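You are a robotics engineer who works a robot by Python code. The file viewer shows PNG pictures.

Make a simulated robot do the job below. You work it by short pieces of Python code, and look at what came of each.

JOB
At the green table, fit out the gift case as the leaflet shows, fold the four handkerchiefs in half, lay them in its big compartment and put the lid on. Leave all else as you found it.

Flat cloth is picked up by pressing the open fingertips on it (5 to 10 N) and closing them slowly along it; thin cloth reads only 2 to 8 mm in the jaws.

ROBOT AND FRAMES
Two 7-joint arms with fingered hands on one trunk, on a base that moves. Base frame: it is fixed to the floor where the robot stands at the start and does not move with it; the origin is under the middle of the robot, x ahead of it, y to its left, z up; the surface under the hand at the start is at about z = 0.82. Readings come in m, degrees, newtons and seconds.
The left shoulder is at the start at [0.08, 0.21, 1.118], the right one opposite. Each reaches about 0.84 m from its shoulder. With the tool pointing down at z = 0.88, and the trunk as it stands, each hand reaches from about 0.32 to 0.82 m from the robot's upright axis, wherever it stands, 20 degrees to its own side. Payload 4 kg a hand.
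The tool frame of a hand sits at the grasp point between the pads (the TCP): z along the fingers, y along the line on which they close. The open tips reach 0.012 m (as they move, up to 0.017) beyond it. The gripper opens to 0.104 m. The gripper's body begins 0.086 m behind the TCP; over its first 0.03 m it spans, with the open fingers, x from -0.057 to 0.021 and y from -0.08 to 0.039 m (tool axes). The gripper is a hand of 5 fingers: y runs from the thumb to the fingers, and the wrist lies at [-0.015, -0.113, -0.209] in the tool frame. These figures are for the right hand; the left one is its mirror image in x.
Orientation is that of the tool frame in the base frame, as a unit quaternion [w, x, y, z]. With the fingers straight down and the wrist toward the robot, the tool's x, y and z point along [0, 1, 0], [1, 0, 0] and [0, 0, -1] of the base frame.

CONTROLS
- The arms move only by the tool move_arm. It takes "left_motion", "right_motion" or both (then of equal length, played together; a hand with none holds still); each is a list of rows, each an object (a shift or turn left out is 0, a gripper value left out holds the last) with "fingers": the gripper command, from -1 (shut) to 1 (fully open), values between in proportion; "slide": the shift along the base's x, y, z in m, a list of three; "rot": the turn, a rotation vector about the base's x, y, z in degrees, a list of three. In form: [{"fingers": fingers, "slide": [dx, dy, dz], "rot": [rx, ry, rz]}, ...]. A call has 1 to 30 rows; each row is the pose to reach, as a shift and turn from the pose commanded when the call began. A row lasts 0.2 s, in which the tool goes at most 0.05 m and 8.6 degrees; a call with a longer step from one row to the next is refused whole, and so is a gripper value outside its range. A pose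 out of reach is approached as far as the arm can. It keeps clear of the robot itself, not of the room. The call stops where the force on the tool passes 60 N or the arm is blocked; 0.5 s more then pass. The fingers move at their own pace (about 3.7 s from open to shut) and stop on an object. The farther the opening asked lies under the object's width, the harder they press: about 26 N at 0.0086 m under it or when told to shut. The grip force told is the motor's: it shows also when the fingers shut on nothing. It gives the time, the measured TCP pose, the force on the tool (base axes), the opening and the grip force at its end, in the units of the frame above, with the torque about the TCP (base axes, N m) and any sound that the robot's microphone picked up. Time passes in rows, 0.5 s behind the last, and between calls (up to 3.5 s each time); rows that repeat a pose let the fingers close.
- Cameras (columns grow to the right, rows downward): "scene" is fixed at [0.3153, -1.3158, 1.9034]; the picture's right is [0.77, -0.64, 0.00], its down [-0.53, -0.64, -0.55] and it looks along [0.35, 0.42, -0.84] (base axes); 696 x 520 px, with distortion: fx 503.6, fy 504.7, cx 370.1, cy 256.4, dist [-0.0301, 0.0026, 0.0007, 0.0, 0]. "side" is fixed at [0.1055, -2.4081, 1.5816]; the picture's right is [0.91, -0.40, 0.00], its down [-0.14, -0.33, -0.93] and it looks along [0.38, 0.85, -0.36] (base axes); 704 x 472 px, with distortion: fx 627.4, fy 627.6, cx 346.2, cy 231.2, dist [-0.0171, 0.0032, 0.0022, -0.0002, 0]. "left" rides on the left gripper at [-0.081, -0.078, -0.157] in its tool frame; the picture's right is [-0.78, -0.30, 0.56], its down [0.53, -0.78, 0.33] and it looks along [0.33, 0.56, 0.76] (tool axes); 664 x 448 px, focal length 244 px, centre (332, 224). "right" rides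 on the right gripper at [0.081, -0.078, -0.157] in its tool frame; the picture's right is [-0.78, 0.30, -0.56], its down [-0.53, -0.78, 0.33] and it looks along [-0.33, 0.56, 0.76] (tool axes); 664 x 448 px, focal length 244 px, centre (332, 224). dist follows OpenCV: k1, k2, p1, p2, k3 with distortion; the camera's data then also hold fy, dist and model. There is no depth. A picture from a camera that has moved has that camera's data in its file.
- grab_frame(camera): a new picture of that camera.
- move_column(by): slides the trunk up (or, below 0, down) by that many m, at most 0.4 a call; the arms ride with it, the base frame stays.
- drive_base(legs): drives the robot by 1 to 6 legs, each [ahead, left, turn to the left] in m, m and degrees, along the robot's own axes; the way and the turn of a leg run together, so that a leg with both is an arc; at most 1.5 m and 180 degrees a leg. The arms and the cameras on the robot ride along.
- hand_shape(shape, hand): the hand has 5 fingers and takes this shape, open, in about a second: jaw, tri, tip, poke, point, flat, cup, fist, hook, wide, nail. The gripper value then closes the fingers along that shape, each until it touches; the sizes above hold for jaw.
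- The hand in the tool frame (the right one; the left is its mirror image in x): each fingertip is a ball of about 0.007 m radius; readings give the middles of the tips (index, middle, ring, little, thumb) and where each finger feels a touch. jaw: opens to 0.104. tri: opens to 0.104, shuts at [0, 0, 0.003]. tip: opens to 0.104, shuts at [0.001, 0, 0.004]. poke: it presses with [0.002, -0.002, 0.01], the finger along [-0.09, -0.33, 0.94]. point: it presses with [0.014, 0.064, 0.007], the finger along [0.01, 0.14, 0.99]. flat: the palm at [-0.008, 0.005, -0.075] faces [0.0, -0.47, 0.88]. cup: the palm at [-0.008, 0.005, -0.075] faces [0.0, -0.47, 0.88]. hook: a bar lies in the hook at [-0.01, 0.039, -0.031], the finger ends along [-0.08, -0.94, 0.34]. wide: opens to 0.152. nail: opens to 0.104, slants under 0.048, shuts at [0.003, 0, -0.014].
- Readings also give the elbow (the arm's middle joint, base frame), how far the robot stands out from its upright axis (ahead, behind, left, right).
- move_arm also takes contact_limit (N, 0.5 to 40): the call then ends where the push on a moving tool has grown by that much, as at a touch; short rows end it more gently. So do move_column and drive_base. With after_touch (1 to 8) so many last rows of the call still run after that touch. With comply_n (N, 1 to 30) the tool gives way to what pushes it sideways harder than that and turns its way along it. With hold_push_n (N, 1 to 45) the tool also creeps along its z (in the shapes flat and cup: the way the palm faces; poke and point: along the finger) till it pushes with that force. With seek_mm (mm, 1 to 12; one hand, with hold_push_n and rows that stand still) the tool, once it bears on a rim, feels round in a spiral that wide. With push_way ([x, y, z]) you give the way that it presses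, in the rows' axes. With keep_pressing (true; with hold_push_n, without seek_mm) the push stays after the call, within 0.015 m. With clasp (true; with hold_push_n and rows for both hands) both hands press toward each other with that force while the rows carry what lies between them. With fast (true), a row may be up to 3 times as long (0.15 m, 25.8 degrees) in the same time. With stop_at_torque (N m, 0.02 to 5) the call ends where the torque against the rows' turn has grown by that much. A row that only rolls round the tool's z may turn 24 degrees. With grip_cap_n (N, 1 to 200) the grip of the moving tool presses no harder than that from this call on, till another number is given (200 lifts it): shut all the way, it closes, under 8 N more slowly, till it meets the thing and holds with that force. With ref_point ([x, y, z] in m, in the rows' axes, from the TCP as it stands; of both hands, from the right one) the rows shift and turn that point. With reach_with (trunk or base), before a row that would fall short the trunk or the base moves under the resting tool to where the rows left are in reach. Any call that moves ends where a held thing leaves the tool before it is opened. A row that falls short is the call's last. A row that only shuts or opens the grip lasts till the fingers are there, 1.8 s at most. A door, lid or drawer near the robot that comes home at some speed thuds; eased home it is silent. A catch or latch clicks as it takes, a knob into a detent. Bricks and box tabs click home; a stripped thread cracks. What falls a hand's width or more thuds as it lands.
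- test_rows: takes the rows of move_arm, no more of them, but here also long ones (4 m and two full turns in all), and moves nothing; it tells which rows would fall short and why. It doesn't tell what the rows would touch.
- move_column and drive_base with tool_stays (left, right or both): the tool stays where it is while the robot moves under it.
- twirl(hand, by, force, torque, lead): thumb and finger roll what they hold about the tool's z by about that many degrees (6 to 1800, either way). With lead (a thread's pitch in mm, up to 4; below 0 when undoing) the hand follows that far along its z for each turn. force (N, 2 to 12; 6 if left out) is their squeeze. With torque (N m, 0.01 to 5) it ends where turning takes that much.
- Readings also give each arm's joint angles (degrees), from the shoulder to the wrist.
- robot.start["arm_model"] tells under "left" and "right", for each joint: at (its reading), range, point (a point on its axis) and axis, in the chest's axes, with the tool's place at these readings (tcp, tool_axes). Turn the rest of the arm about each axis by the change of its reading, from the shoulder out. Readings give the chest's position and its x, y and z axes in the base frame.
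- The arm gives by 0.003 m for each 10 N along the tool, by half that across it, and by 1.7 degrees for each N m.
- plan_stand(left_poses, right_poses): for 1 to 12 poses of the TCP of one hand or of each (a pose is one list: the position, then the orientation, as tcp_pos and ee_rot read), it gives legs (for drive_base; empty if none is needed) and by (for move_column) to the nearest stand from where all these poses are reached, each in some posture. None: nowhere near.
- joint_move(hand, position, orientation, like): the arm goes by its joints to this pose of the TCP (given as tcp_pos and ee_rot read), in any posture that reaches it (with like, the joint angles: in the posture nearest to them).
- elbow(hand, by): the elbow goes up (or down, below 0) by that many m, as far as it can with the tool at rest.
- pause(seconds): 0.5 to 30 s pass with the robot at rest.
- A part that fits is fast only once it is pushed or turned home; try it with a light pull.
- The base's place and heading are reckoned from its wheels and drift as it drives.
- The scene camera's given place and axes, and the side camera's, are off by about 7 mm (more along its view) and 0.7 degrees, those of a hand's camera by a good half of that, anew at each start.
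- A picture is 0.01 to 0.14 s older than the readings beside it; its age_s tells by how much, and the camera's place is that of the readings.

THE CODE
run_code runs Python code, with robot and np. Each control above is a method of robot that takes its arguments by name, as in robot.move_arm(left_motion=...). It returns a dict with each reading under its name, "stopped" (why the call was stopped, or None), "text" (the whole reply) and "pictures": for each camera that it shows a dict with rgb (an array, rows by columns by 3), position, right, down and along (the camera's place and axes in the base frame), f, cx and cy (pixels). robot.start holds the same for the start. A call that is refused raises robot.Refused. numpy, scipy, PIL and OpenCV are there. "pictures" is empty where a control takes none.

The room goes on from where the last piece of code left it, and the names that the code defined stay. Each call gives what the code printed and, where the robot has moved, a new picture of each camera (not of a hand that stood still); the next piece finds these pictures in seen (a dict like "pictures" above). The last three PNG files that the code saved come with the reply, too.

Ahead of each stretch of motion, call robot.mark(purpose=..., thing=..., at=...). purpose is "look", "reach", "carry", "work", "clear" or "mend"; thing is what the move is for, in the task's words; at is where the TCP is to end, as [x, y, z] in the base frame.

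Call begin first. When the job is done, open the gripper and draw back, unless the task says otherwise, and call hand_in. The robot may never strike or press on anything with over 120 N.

Request:
begin()

```text
The code runs in /workdir/runs/start0.
time: 0.0
left_tcp_pos: [0.4936, 0.0526, 1.0361]
left_ee_rot: [-0.001, 0.706, 0.708, -0.001]
left_contact_force: [0.0, 0.0, 0.0]
left_ft_torque: [0.0, 0.0, 0.0]
left_gripper_width: 0.1036
left_grip_force: 0.1
left_shape: jaw
left_fingertips: [[-0.0054, 0.0583, 0.0037], [0.0107, 0.0584, 0.0052], [0.0279, 0.0601, 0.0002], [0.0425, 0.0569, -0.0188], [0.0, -0.0597, 0.0019]]
left_joint angles: [-46.8, 65.7, 26.2, 100.3, -45.1, -115.4, -9.5]
left_elbow: [0.256, 0.01, 0.978]
right_tcp_pos: [0.4835, -0.281, 0.9334]
right_ee_rot: [-0.001, 0.707, 0.707, 0.0]
right_contact_force: [0.0, 0.0, 0.0]
right_ft_torque: [0.0, 0.0, 0.0]
right_gripper_width: 0.1036
right_grip_force: 0.1
right_shape: jaw
right_fingertips: [[0.0062, 0.0582, 0.0028], [-0.0109, 0.0587, 0.0039], [-0.0278, 0.0592, -0.0003], [-0.0431, 0.0568, -0.0191], [0.0002, -0.0588, 0.0018]]
right_joint angles: [11.7, 39.0, 5.8, 112.3, 7.4, -115.4, -12.0]
right_elbow: [0.25, -0.243, 0.872]
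trunk travel left (down, up): [-0.493, 0.347]
robot x, y, heading: [-0.0001, 0.0053, 0.1]
stands out: [0.57, 0.27, 0.3, 0.34]
chest position: [0.0029, -0.001, 1.1176]
chest axes: [[1.0, 0.0, -0.0026], [0.0, 1.0, 0.0009], [0.0026, -0.0009, 1.0]]
at 0 s; pictures: scene, right, left, side
```

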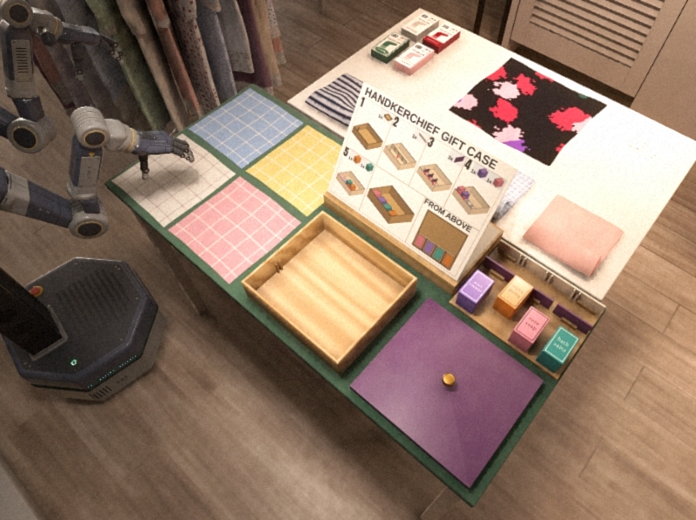

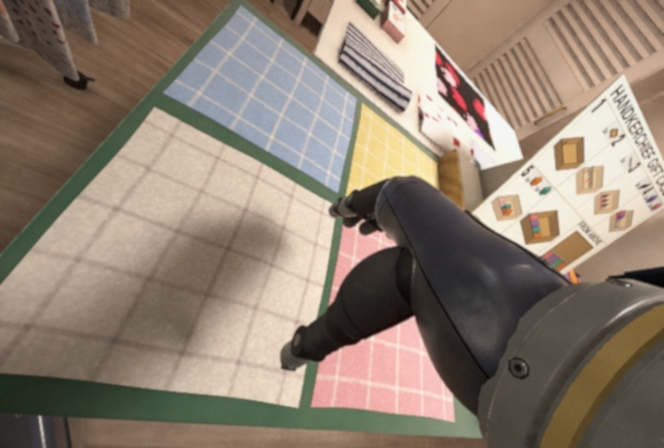

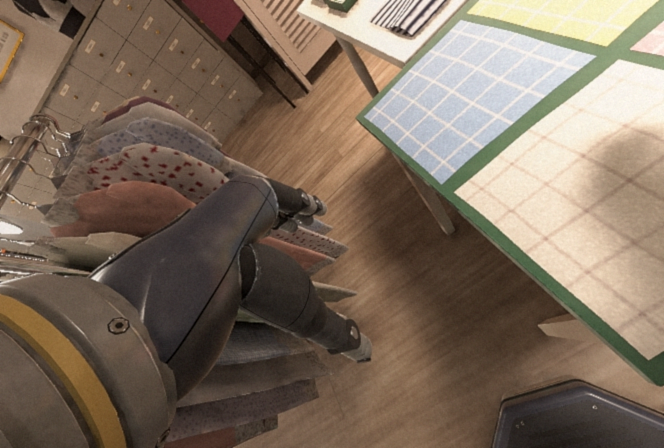

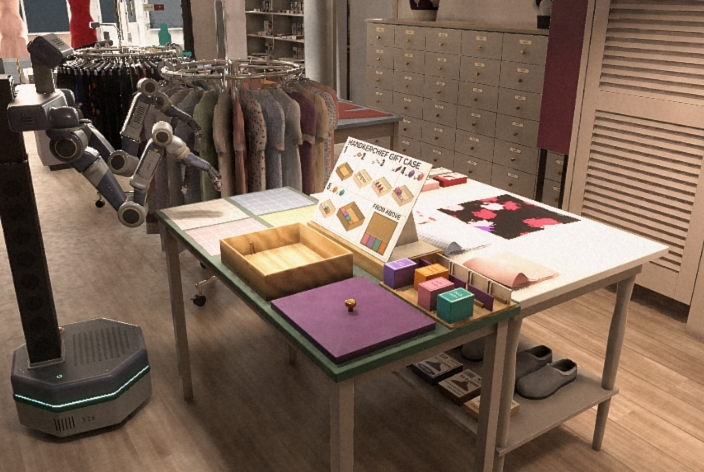

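```python
from PIL import Image
import cv2, os
print(robot.start.keys())
for k,v in robot.start['pictures'].items():
    print(k, {a:(b if a!='rgb' else b.shape) for a,b in v.items()})
print(robot.start['arm_model'])
def crop(rgb,x0,y0,x1,y1,s,name):
    im=Image.fromarray(rgb[y0:y1,x0:x1]).resize(((x1-x0)*s,(y1-y0)*s),Image.BICUBIC); im.save(name)
P=robot.start['pictures']
crop(P['scene']['rgb'],320,70,540,300,5,'a.png')
crop(P['scene']['rgb'],430,220,630,400,6,'b.png')
crop(P['side']['rgb'],200,120,540,380,4,'c.png')
```

```text
dict_keys(['stopped', 'text', 'time', 'left_tcp_pos', 'left_ee_rot', 'left_contact_force', 'left_ft_torque', 'left_gripper_width', 'left_grip_force', 'left_shape', 'left_fingertips', 'left_joint angles', 'left_elbow', 'right_tcp_pos', 'right_ee_rot', 'right_contact_force', 'right_ft_torque', 'right_gripper_width', 'right_grip_force', 'right_shape', 'right_fingertips', 'right_joint angles', 'right_elbow', 'trunk travel left (down, up)', 'robot x, y, heading', 'stands out', 'chest position', 'chest axes', 'pictures', 'arm_model'])
scene {'position': array([ 0.3153, -1.3158,  1.9034]), 'right': array([ 0.7696, -0.6386,  0.    ]), 'down': array([-0.5334, -0.6429, -0.5497]), 'along': array([ 0.351 ,  0.4231, -0.8353]), 'f': 503.6, 'cx': 370.1, 'cy': 256.4, 'fy': 504.7, 'dist': array([-0.0301,  0.0026,  0.0007,  0.    ,  0.    ]), 'model': 'radial', 'age_s': 0.059, 'rgb': (520, 696, 3)}
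right {'position': array([ 0.4047, -0.1996,  1.0906]), 'right': array([ 0.2959, -0.7759,  0.5572]), 'down': array([-0.7771, -0.5348, -0.3319]), 'along': array([ 0.5555, -0.3348, -0.7612]), 'f': 244.4, 'cx': 332.0, 'cy': 224.0, 'age_s': 0.036, 'rgb': (448, 664, 3)}
left {'position': array([ 0.4171, -0.0289,  1.1933]), 'right': array([-0.2949, -0.7779, -0.5548]), 'down': array([-0.7783,  0.5324, -0.3328]), 'along': array([ 0.5543,  0.3336, -0.7626]), 'f': 244.4, 'cx': 332.0, 'cy': 224.0, 'age_s': 0.031, 'rgb': (448, 664, 3)}
side {'position': array([ 0.1055, -2.4081,  1.5816]), 'right': array([ 0.9148, -0.4039,  0.    ]), 'down': array([-0.1445, -0.3272, -0.9338]), 'along': array([ 0.3771,  0.8543, -0.3577]), 'f': 627.4, 'cx': 346.2, 'cy': 231.2, 'fy': 627.6, 'dist': array([-0.0171,  0.0032,  0.0022, -0.0002,  0.    ]), 'model': 'radial', 'age_s': 0.108, 'rgb': (472, 704, 3)}
{'left': {'at': [-46.77, 65.69, 26.17, 100.34, -45.1, -115.39, -9.54], 'range': [[-107.0, 107.0], [-66.0, 124.0], [-147.0, 147.0], [2.0, 147.0], [-164.0, 164.0], [-115.0, 115.0], [-172.0, 172.0]], 'point': [[0.0769, 0.2111, 0.0701], [0.0771, 0.211, 0.0001], [0.1334, 0.1512, -0.0367], [0.2532, 0.011, -0.1391], [0.2822, 0.0386, -0.0495], [0.3741, 0.0697, 0.1299], [0.4164, 0.0697, 0.0741]], 'axis': [[-0.0026, 0.0009, 1.0], [-0.7286, -0.685, -0.0013], [-0.6253, 0.6644, 0.4094], [-0.5306, -0.7466, 0.4013], [-0.4507, -0.1524, -0.8796], [0.1341, -0.9857, 0.1022], [-0.604, 0.0005, 0.797]], 'slides': [False, False, False, False, False, False, False], 'tcp': [0.4882, 0.0545, -0.079], 'tool_axes': [[-0.002, 1.0, -0.0021], [1.0, 0.002, 0.0027], [0.0027, -0.0021, -1.0]]}, 'right': {'at': [11.66, 39.03, 5.83, 112.33, 7.41, -115.39, -11.99], 'range': [[-107.0, 107.0], [-66.0, 124.0], [-147.0, 147.0], [2.0, 147.0], [-164.0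, 164.0], [-115.0, 115.0], [-172.0, 172.0]], 'point': [[0.0769, -0.2089, 0.0705], [0.0771, -0.209, 0.0005], [0.1328, -0.2205, -0.0693], [0.248, -0.2423, -0.2446], [0.2737, -0.2559, -0.1509], [0.3644, -0.2941, 0.0278], [0.4067, -0.2942, -0.028]], 'axis': [[0.0026, -0.0009, -1.0], [-0.202, -0.9794, 0.0004], [0.6188, -0.128, -0.7751], [-0.2781, -0.9584, -0.0638], [0.4446, -0.1873, 0.876], [-0.1659, -0.9782, -0.1249], [0.6047, -0.0008, -0.7965]], 'slides': [False, False, False, False, False, False, False], 'tcp': [0.4786, -0.2793, -0.1811], 'tool_axes': [[0.0004, 1.0, -0.0007], [1.0, -0.0004, 0.0036], [0.0036, -0.0007, -1.0]]}}
at 0 s; pictures: a.png, b.png, c.png
```

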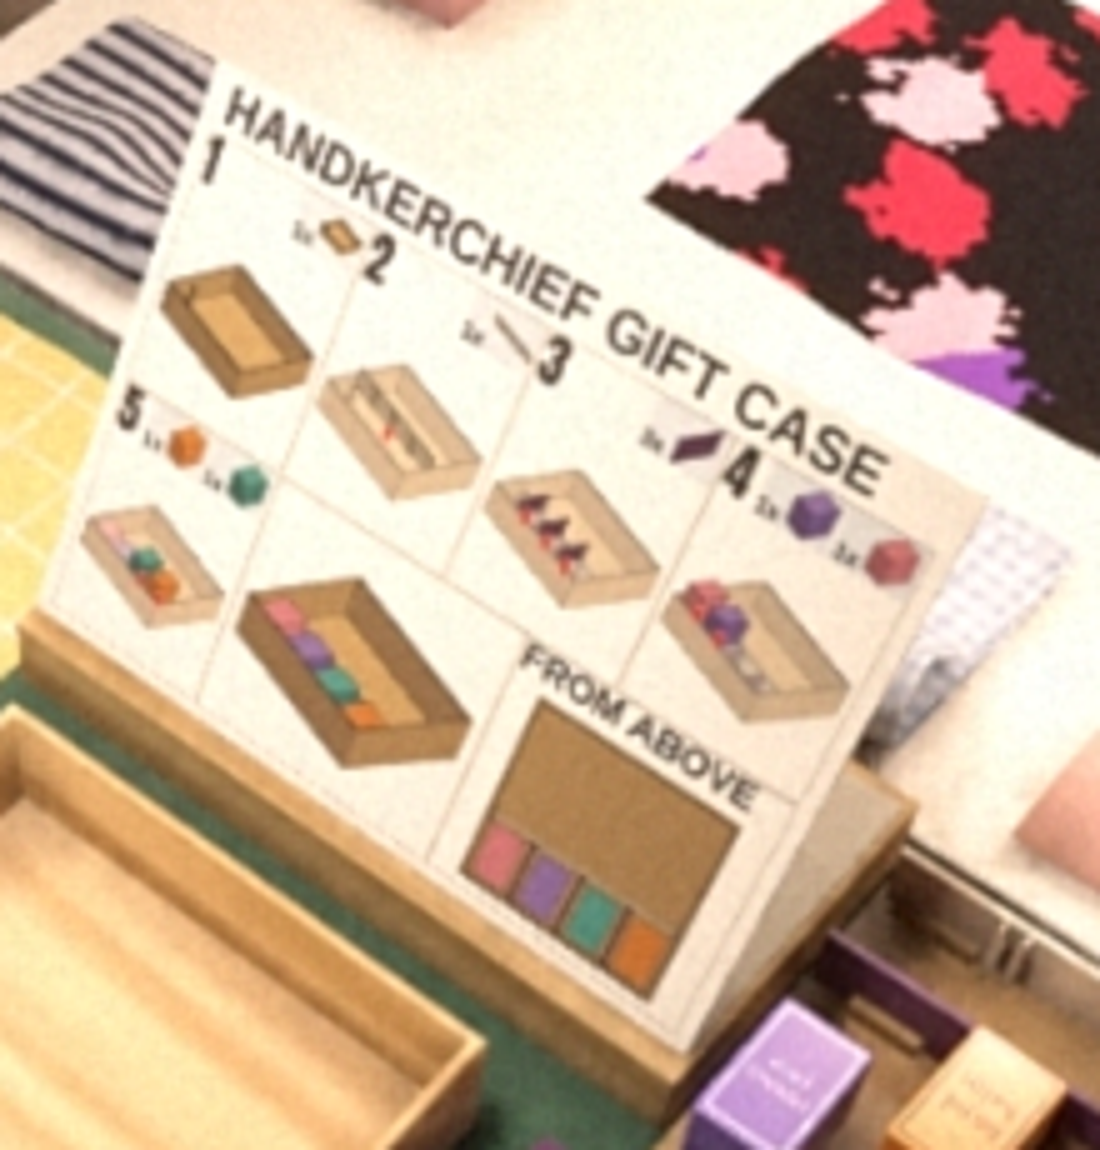

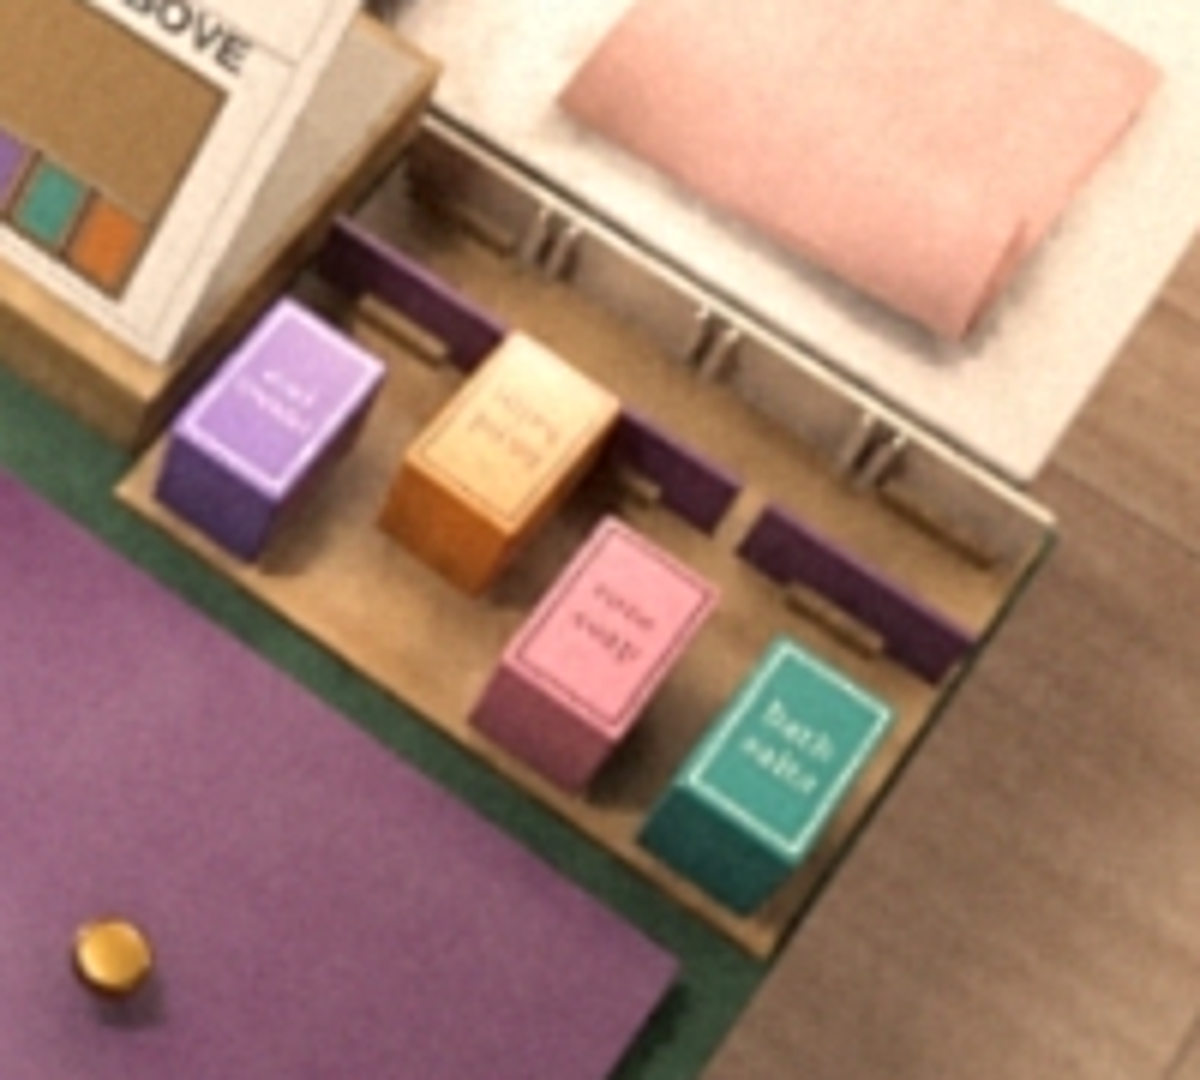

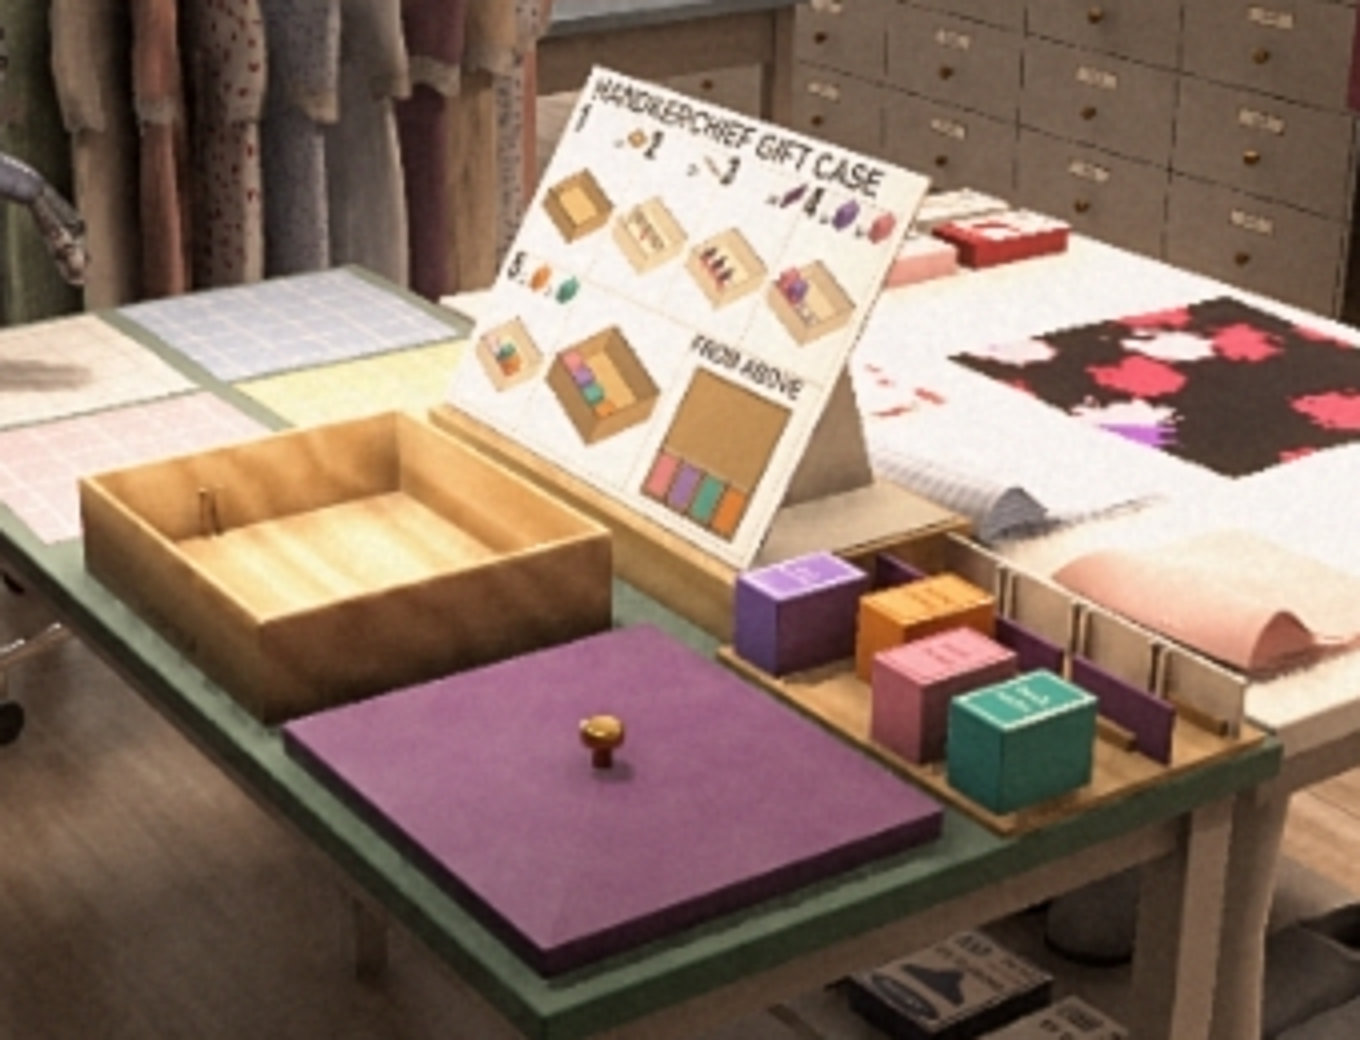

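```python
import time
from scipy.spatial.transform import Rotation as Rot
def avg(cam,n=16):
    fr=[robot.grab_frame(camera=cam) for i in range(n)]
    ps=[f['pictures'][cam] for f in fr]
    p=dict(ps[-1]); p['rgb']=np.mean([q['rgb'].astype(float) for q in ps],0).round().astype(np.uint8)
    return p,fr[-1]
t=time.time()
S0,r=avg('scene'); print(r['text']); print(time.time()-t)
D0,r=avg('side'); R0,r=avg('right',6); L0,r=avg('left',6)
print(r['time'])
def crop(rgb,x0,y0,x1,y1,s,name,grid=10,pts=None):
    from PIL import ImageDraw
    if isinstance(rgb,dict): rgb=rgb['rgb']
    im=Image.fromarray(rgb[y0:y1,x0:x1]).resize(((x1-x0)*s,(y1-y0)*s),Image.LANCZOS)
    d=ImageDraw.Draw(im)
    if grid:
        for x in range((x0//grid+1)*grid,x1,grid):
            X=(x-x0+.5)*s; d.line([X,0,X,8],fill=(0,255,255)); d.text((X+2,8),str(x),fill=(0,255,255))
        for y in range((y0//grid+1)*grid,y1,grid):
            Y=(y-y0+.5)*s; d.line([0,Y,8,Y],fill=(0,255,255)); d.text((10,Y-4),str(y),fill=(0,255,255))
    if pts is not None:
        for p in pts:
            X=(p[0]-x0+.5)*s;Y=(p[1]-y0+.5)*s; d.ellipse([X-2,Y-2,X+2,Y+2],fill=(0,255,0))
    im.save(name)
crop(S0,230,200,430,390,6,'a.png')
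crop(S0,440,225,620,390,7,'b.png')
crop(S0,320,80,540,300,6,'c.png')
```

```text
taken
7.295867204666138
Traceback (most recent call last):
  File "code2", line 12, in <module>
    print(r['time'])
          ~^^^^^^^^
KeyError: 'time'
at 0 s; pictures: none, as the robot has not moved
```

```python
def crop(rgb,x0,y0,x1,y1,s,name,grid=10,pts=None):
    from PIL import ImageDraw
    if isinstance(rgb,dict): rgb=rgb['rgb']
    im=Image.fromarray(rgb[y0:y1,x0:x1]).resize(((x1-x0)*s,(y1-y0)*s),Image.LANCZOS)
    d=ImageDraw.Draw(im)
    if grid:
        for x in range((x0//grid+1)*grid,x1,grid):
            X=(x-x0+.5)*s; d.line([X,0,X,8],fill=(0,255,255)); d.text((X+2,8),str(x),fill=(0,255,255))
        for y in range((y0//grid+1)*grid,y1,grid):
            Y=(y-y0+.5)*s; d.line([0,Y,8,Y],fill=(0,255,255)); d.text((10,Y-4),str(y),fill=(0,255,255))
    if pts is not None:
        for p in pts:
            X=(p[0]-x0+.5)*s;Y=(p[1]-y0+.5)*s; d.ellipse([X-2,Y-2,X+2,Y+2],fill=(0,255,0))
    im.save(name)
crop(S0,230,200,430,390,6,'a.png')
crop(S0,440,225,620,390,7,'b.png')
crop(S0,320,80,540,300,6,'c.png')
```

```text
at 0 s; pictures: a.png, b.png, c.png
```

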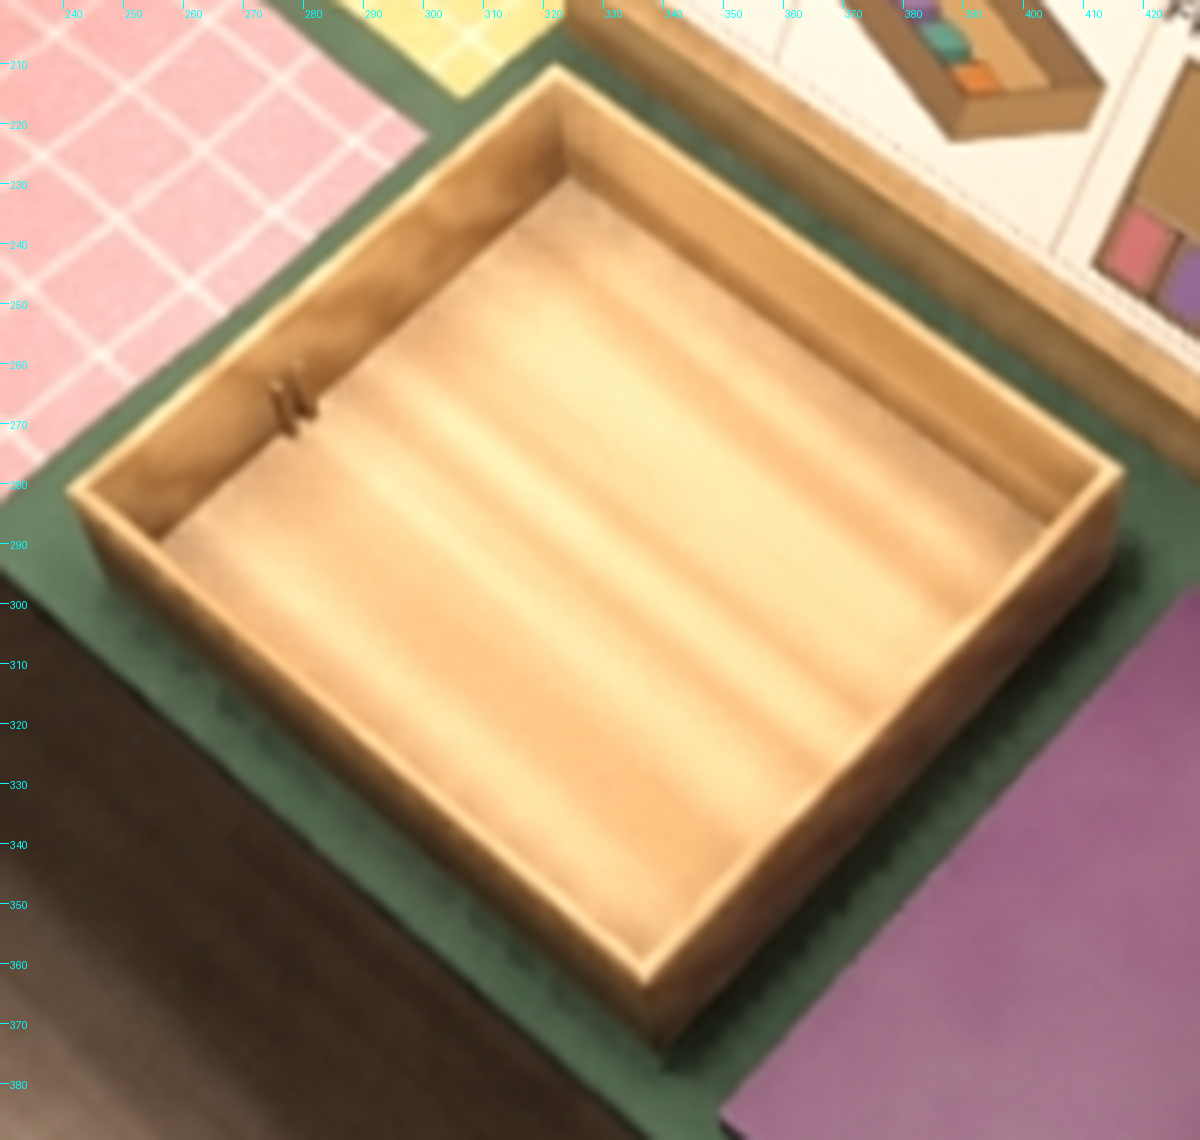

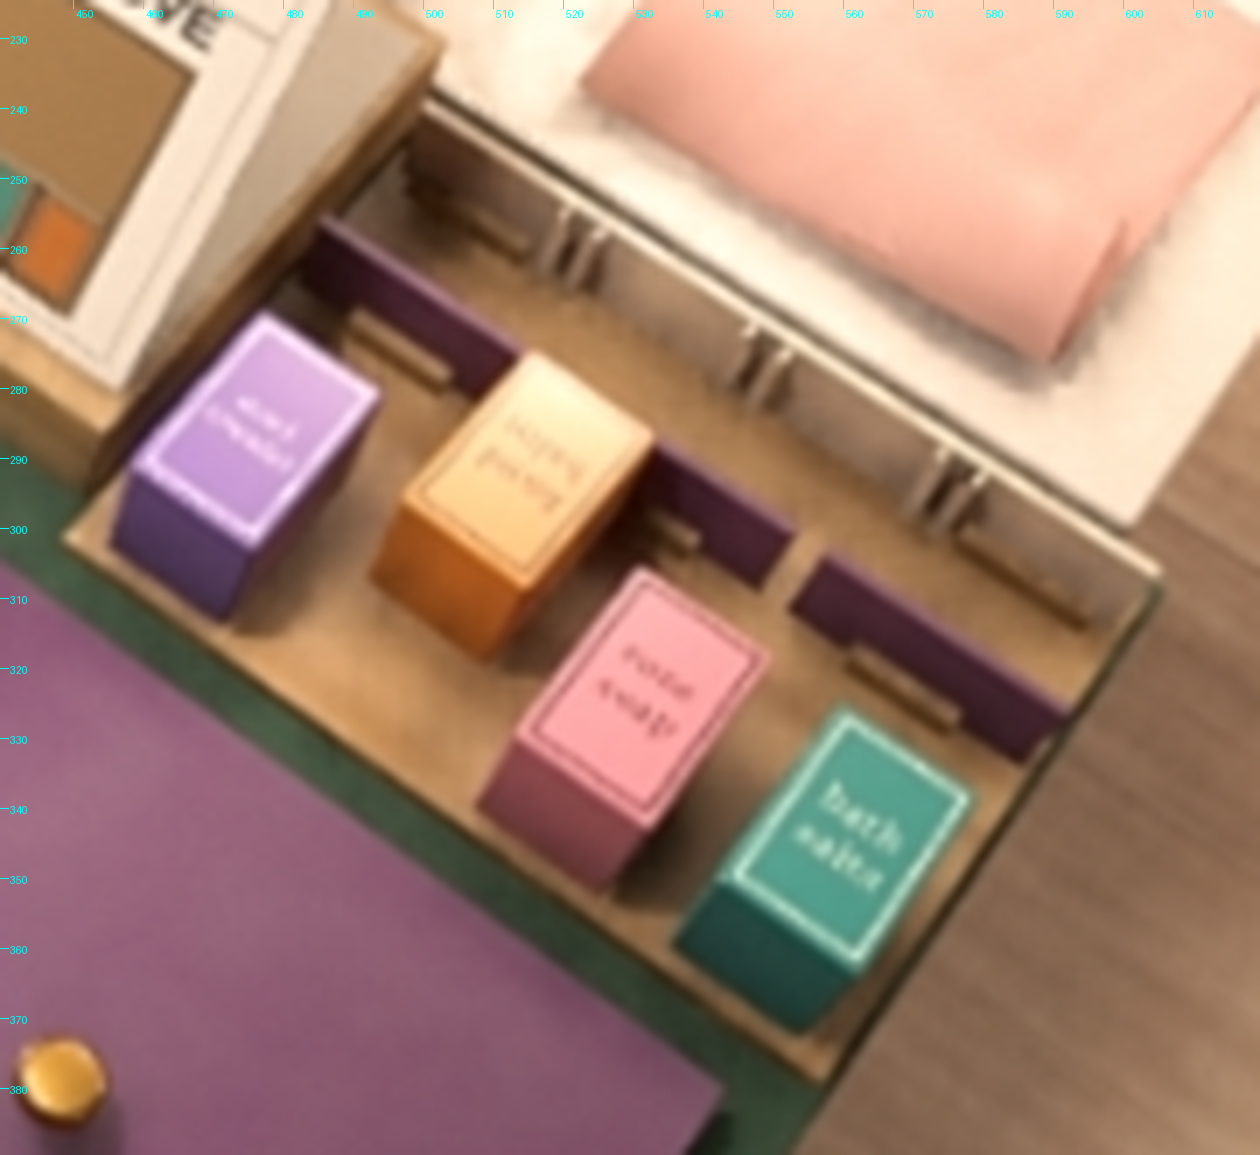

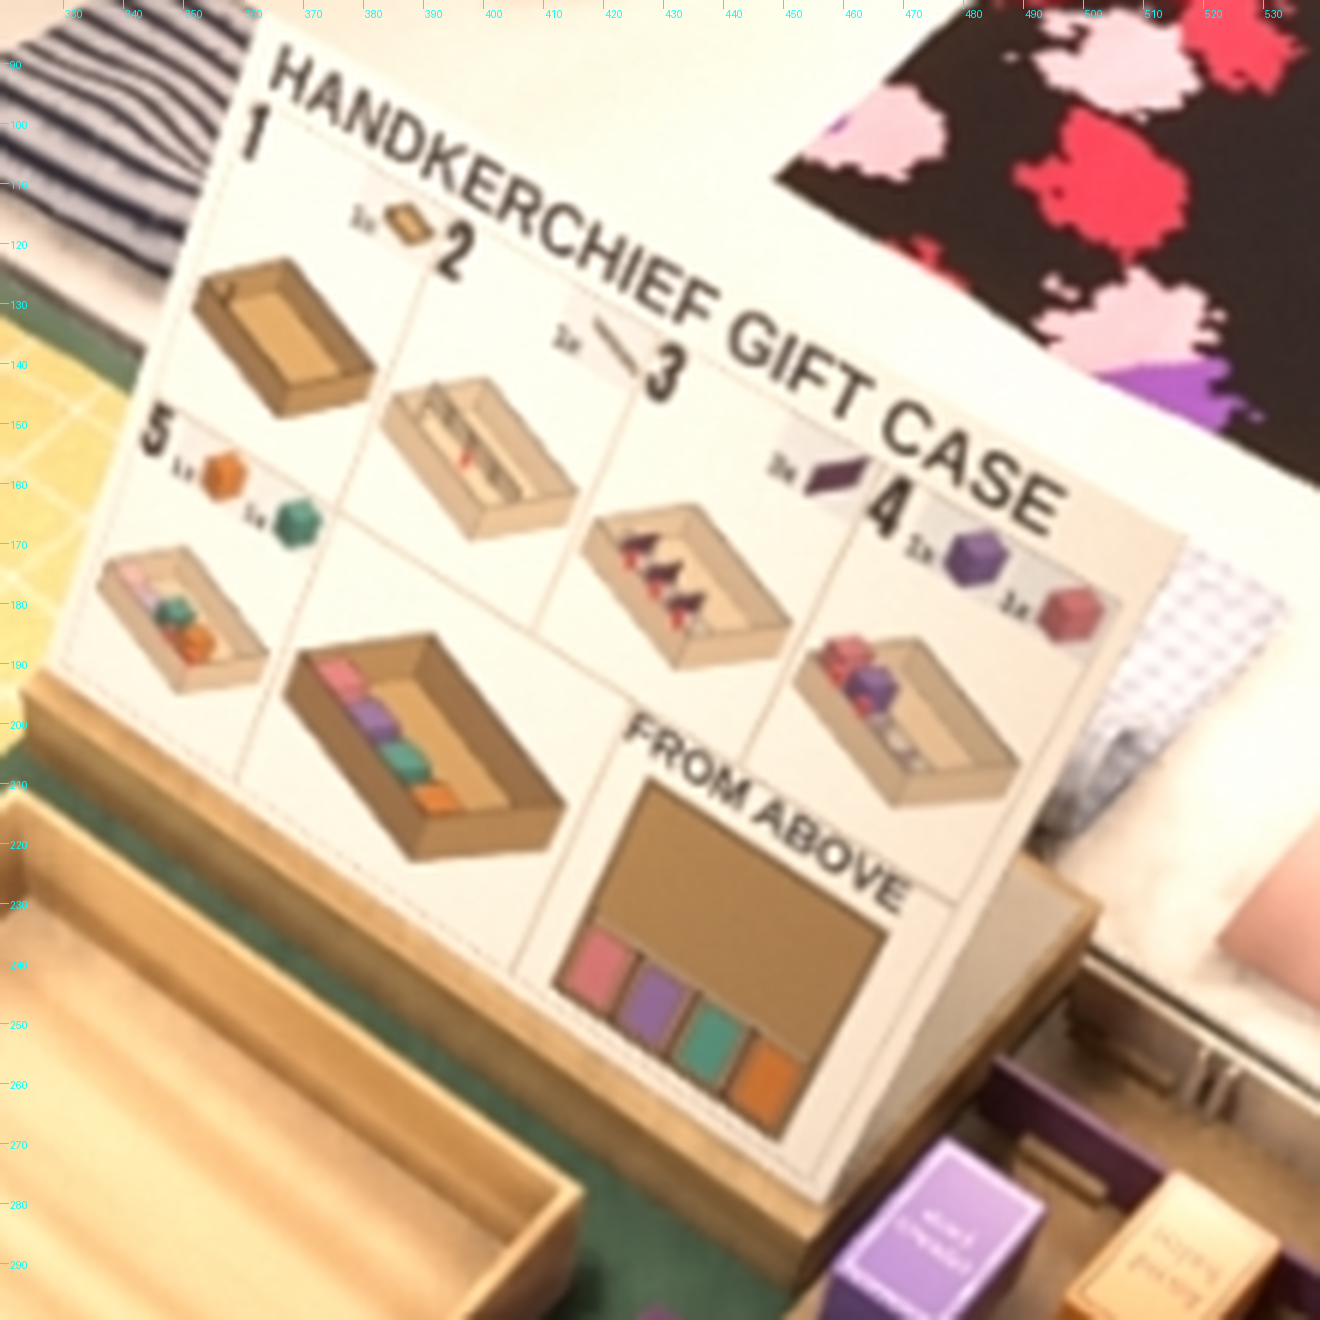

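```python
crop(D0,210,210,370,310,8,'a.png')
crop(D0,370,240,530,340,8,'b.png')
crop(D0,140,170,340,270,7,'c.png')
```

```text
at 0 s; pictures: a.png, b.png, c.png
```

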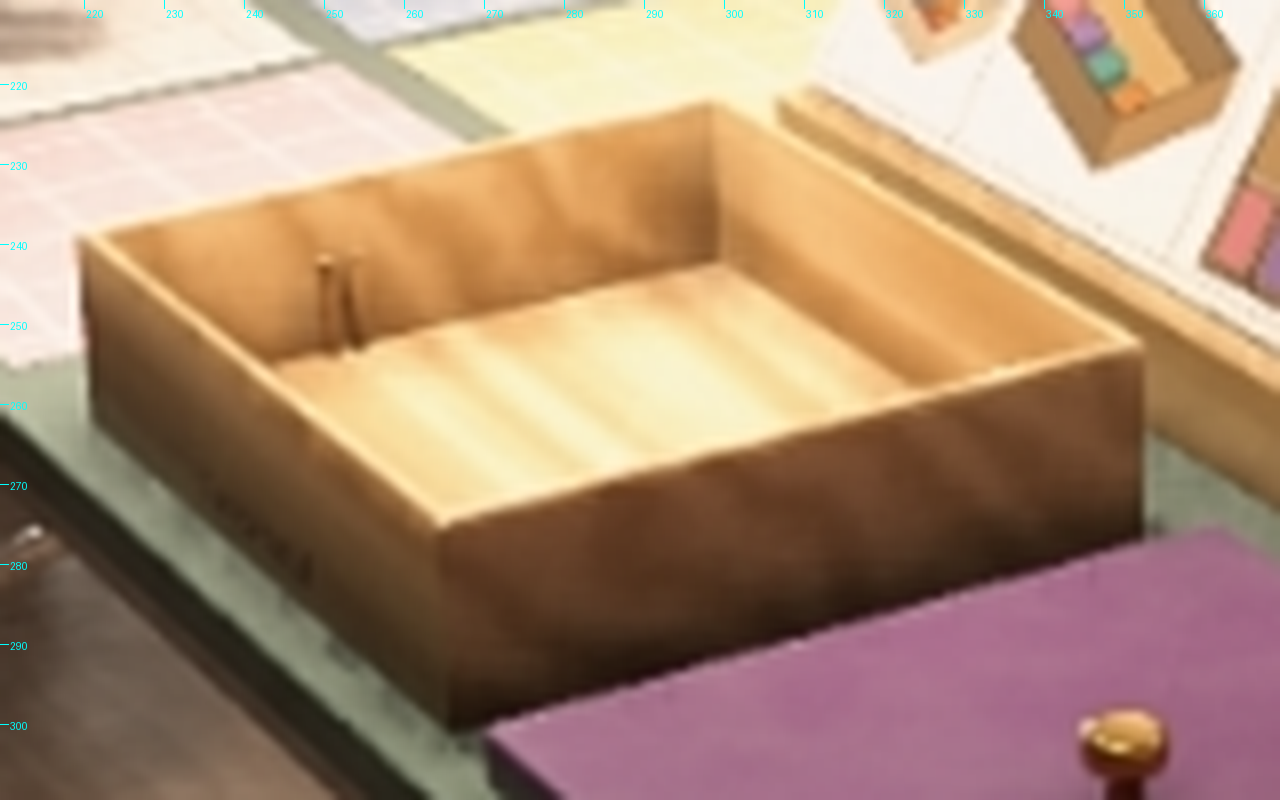

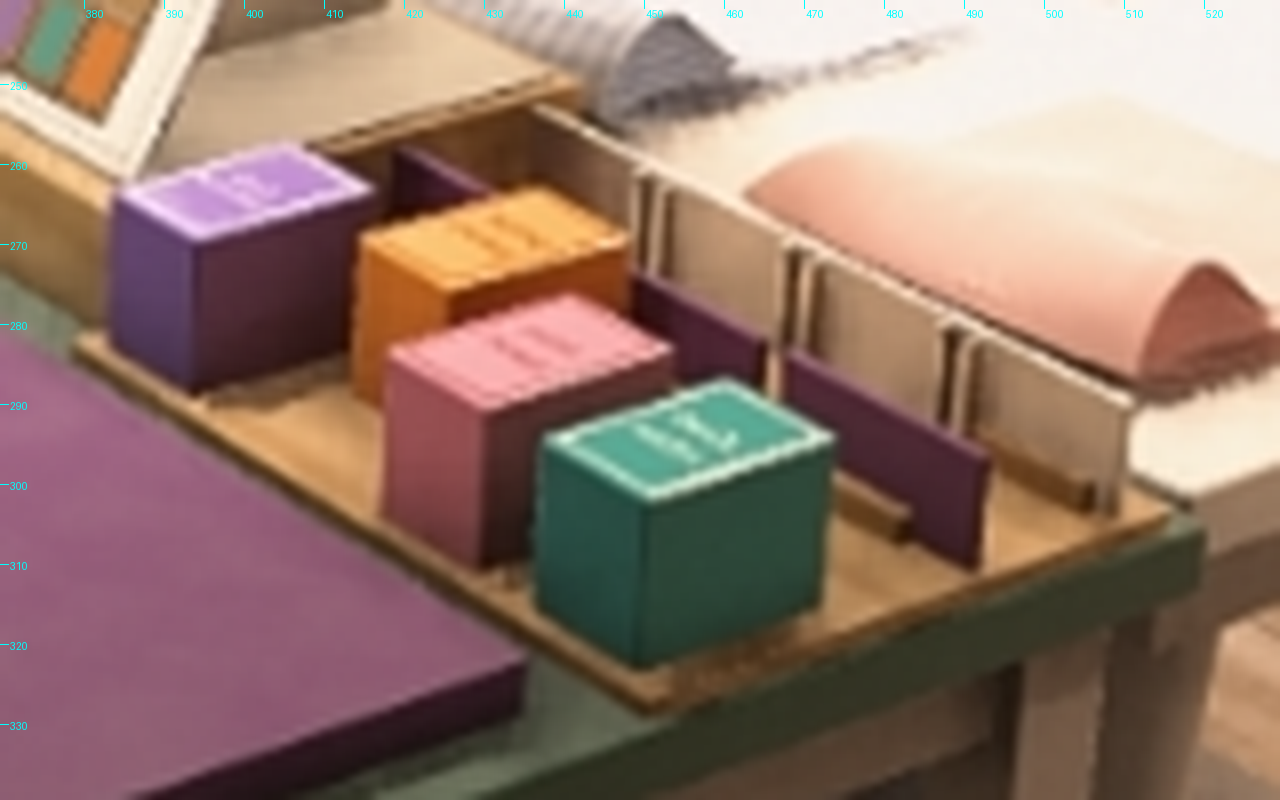

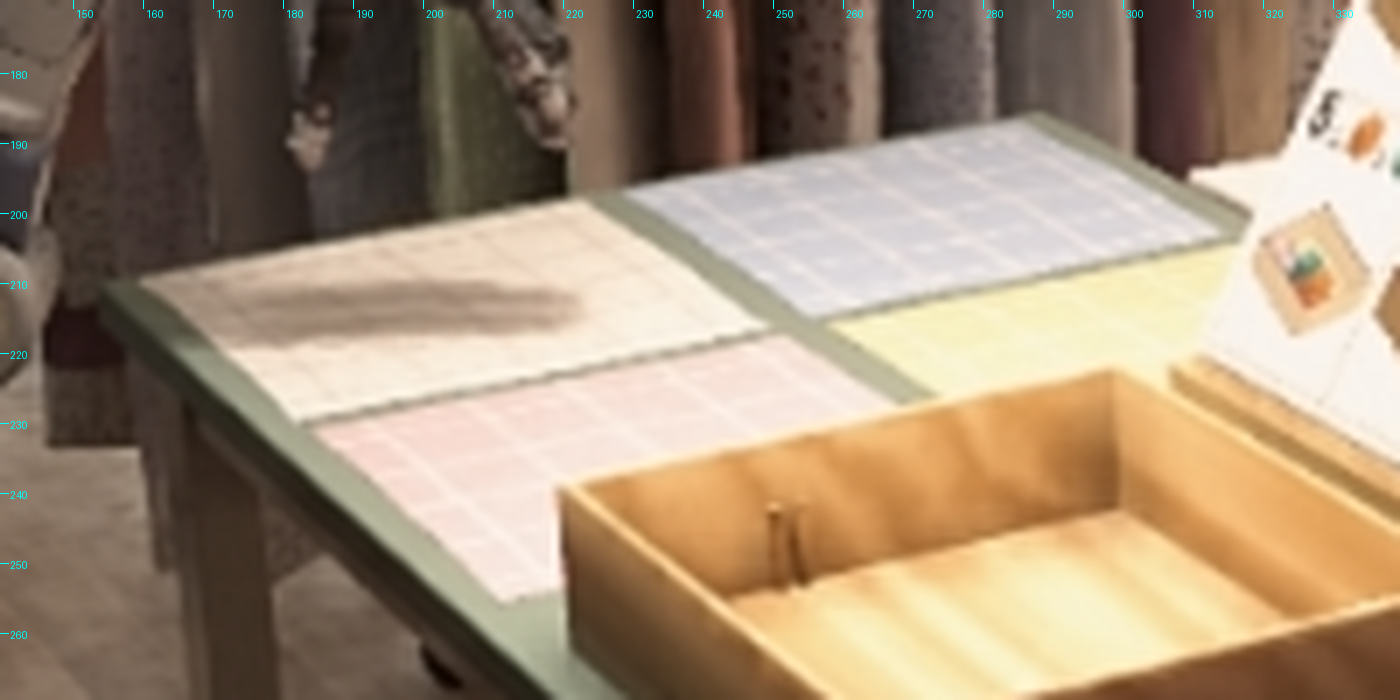

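```python
crop(S0,95,75,355,295,5,'a.png')
crop(S0,335,285,575,515,5,'b.png')
crop(D0,260,265,450,390,7,'c.png')
```

```text
at 0 s; pictures: a.png, b.png, c.png
```

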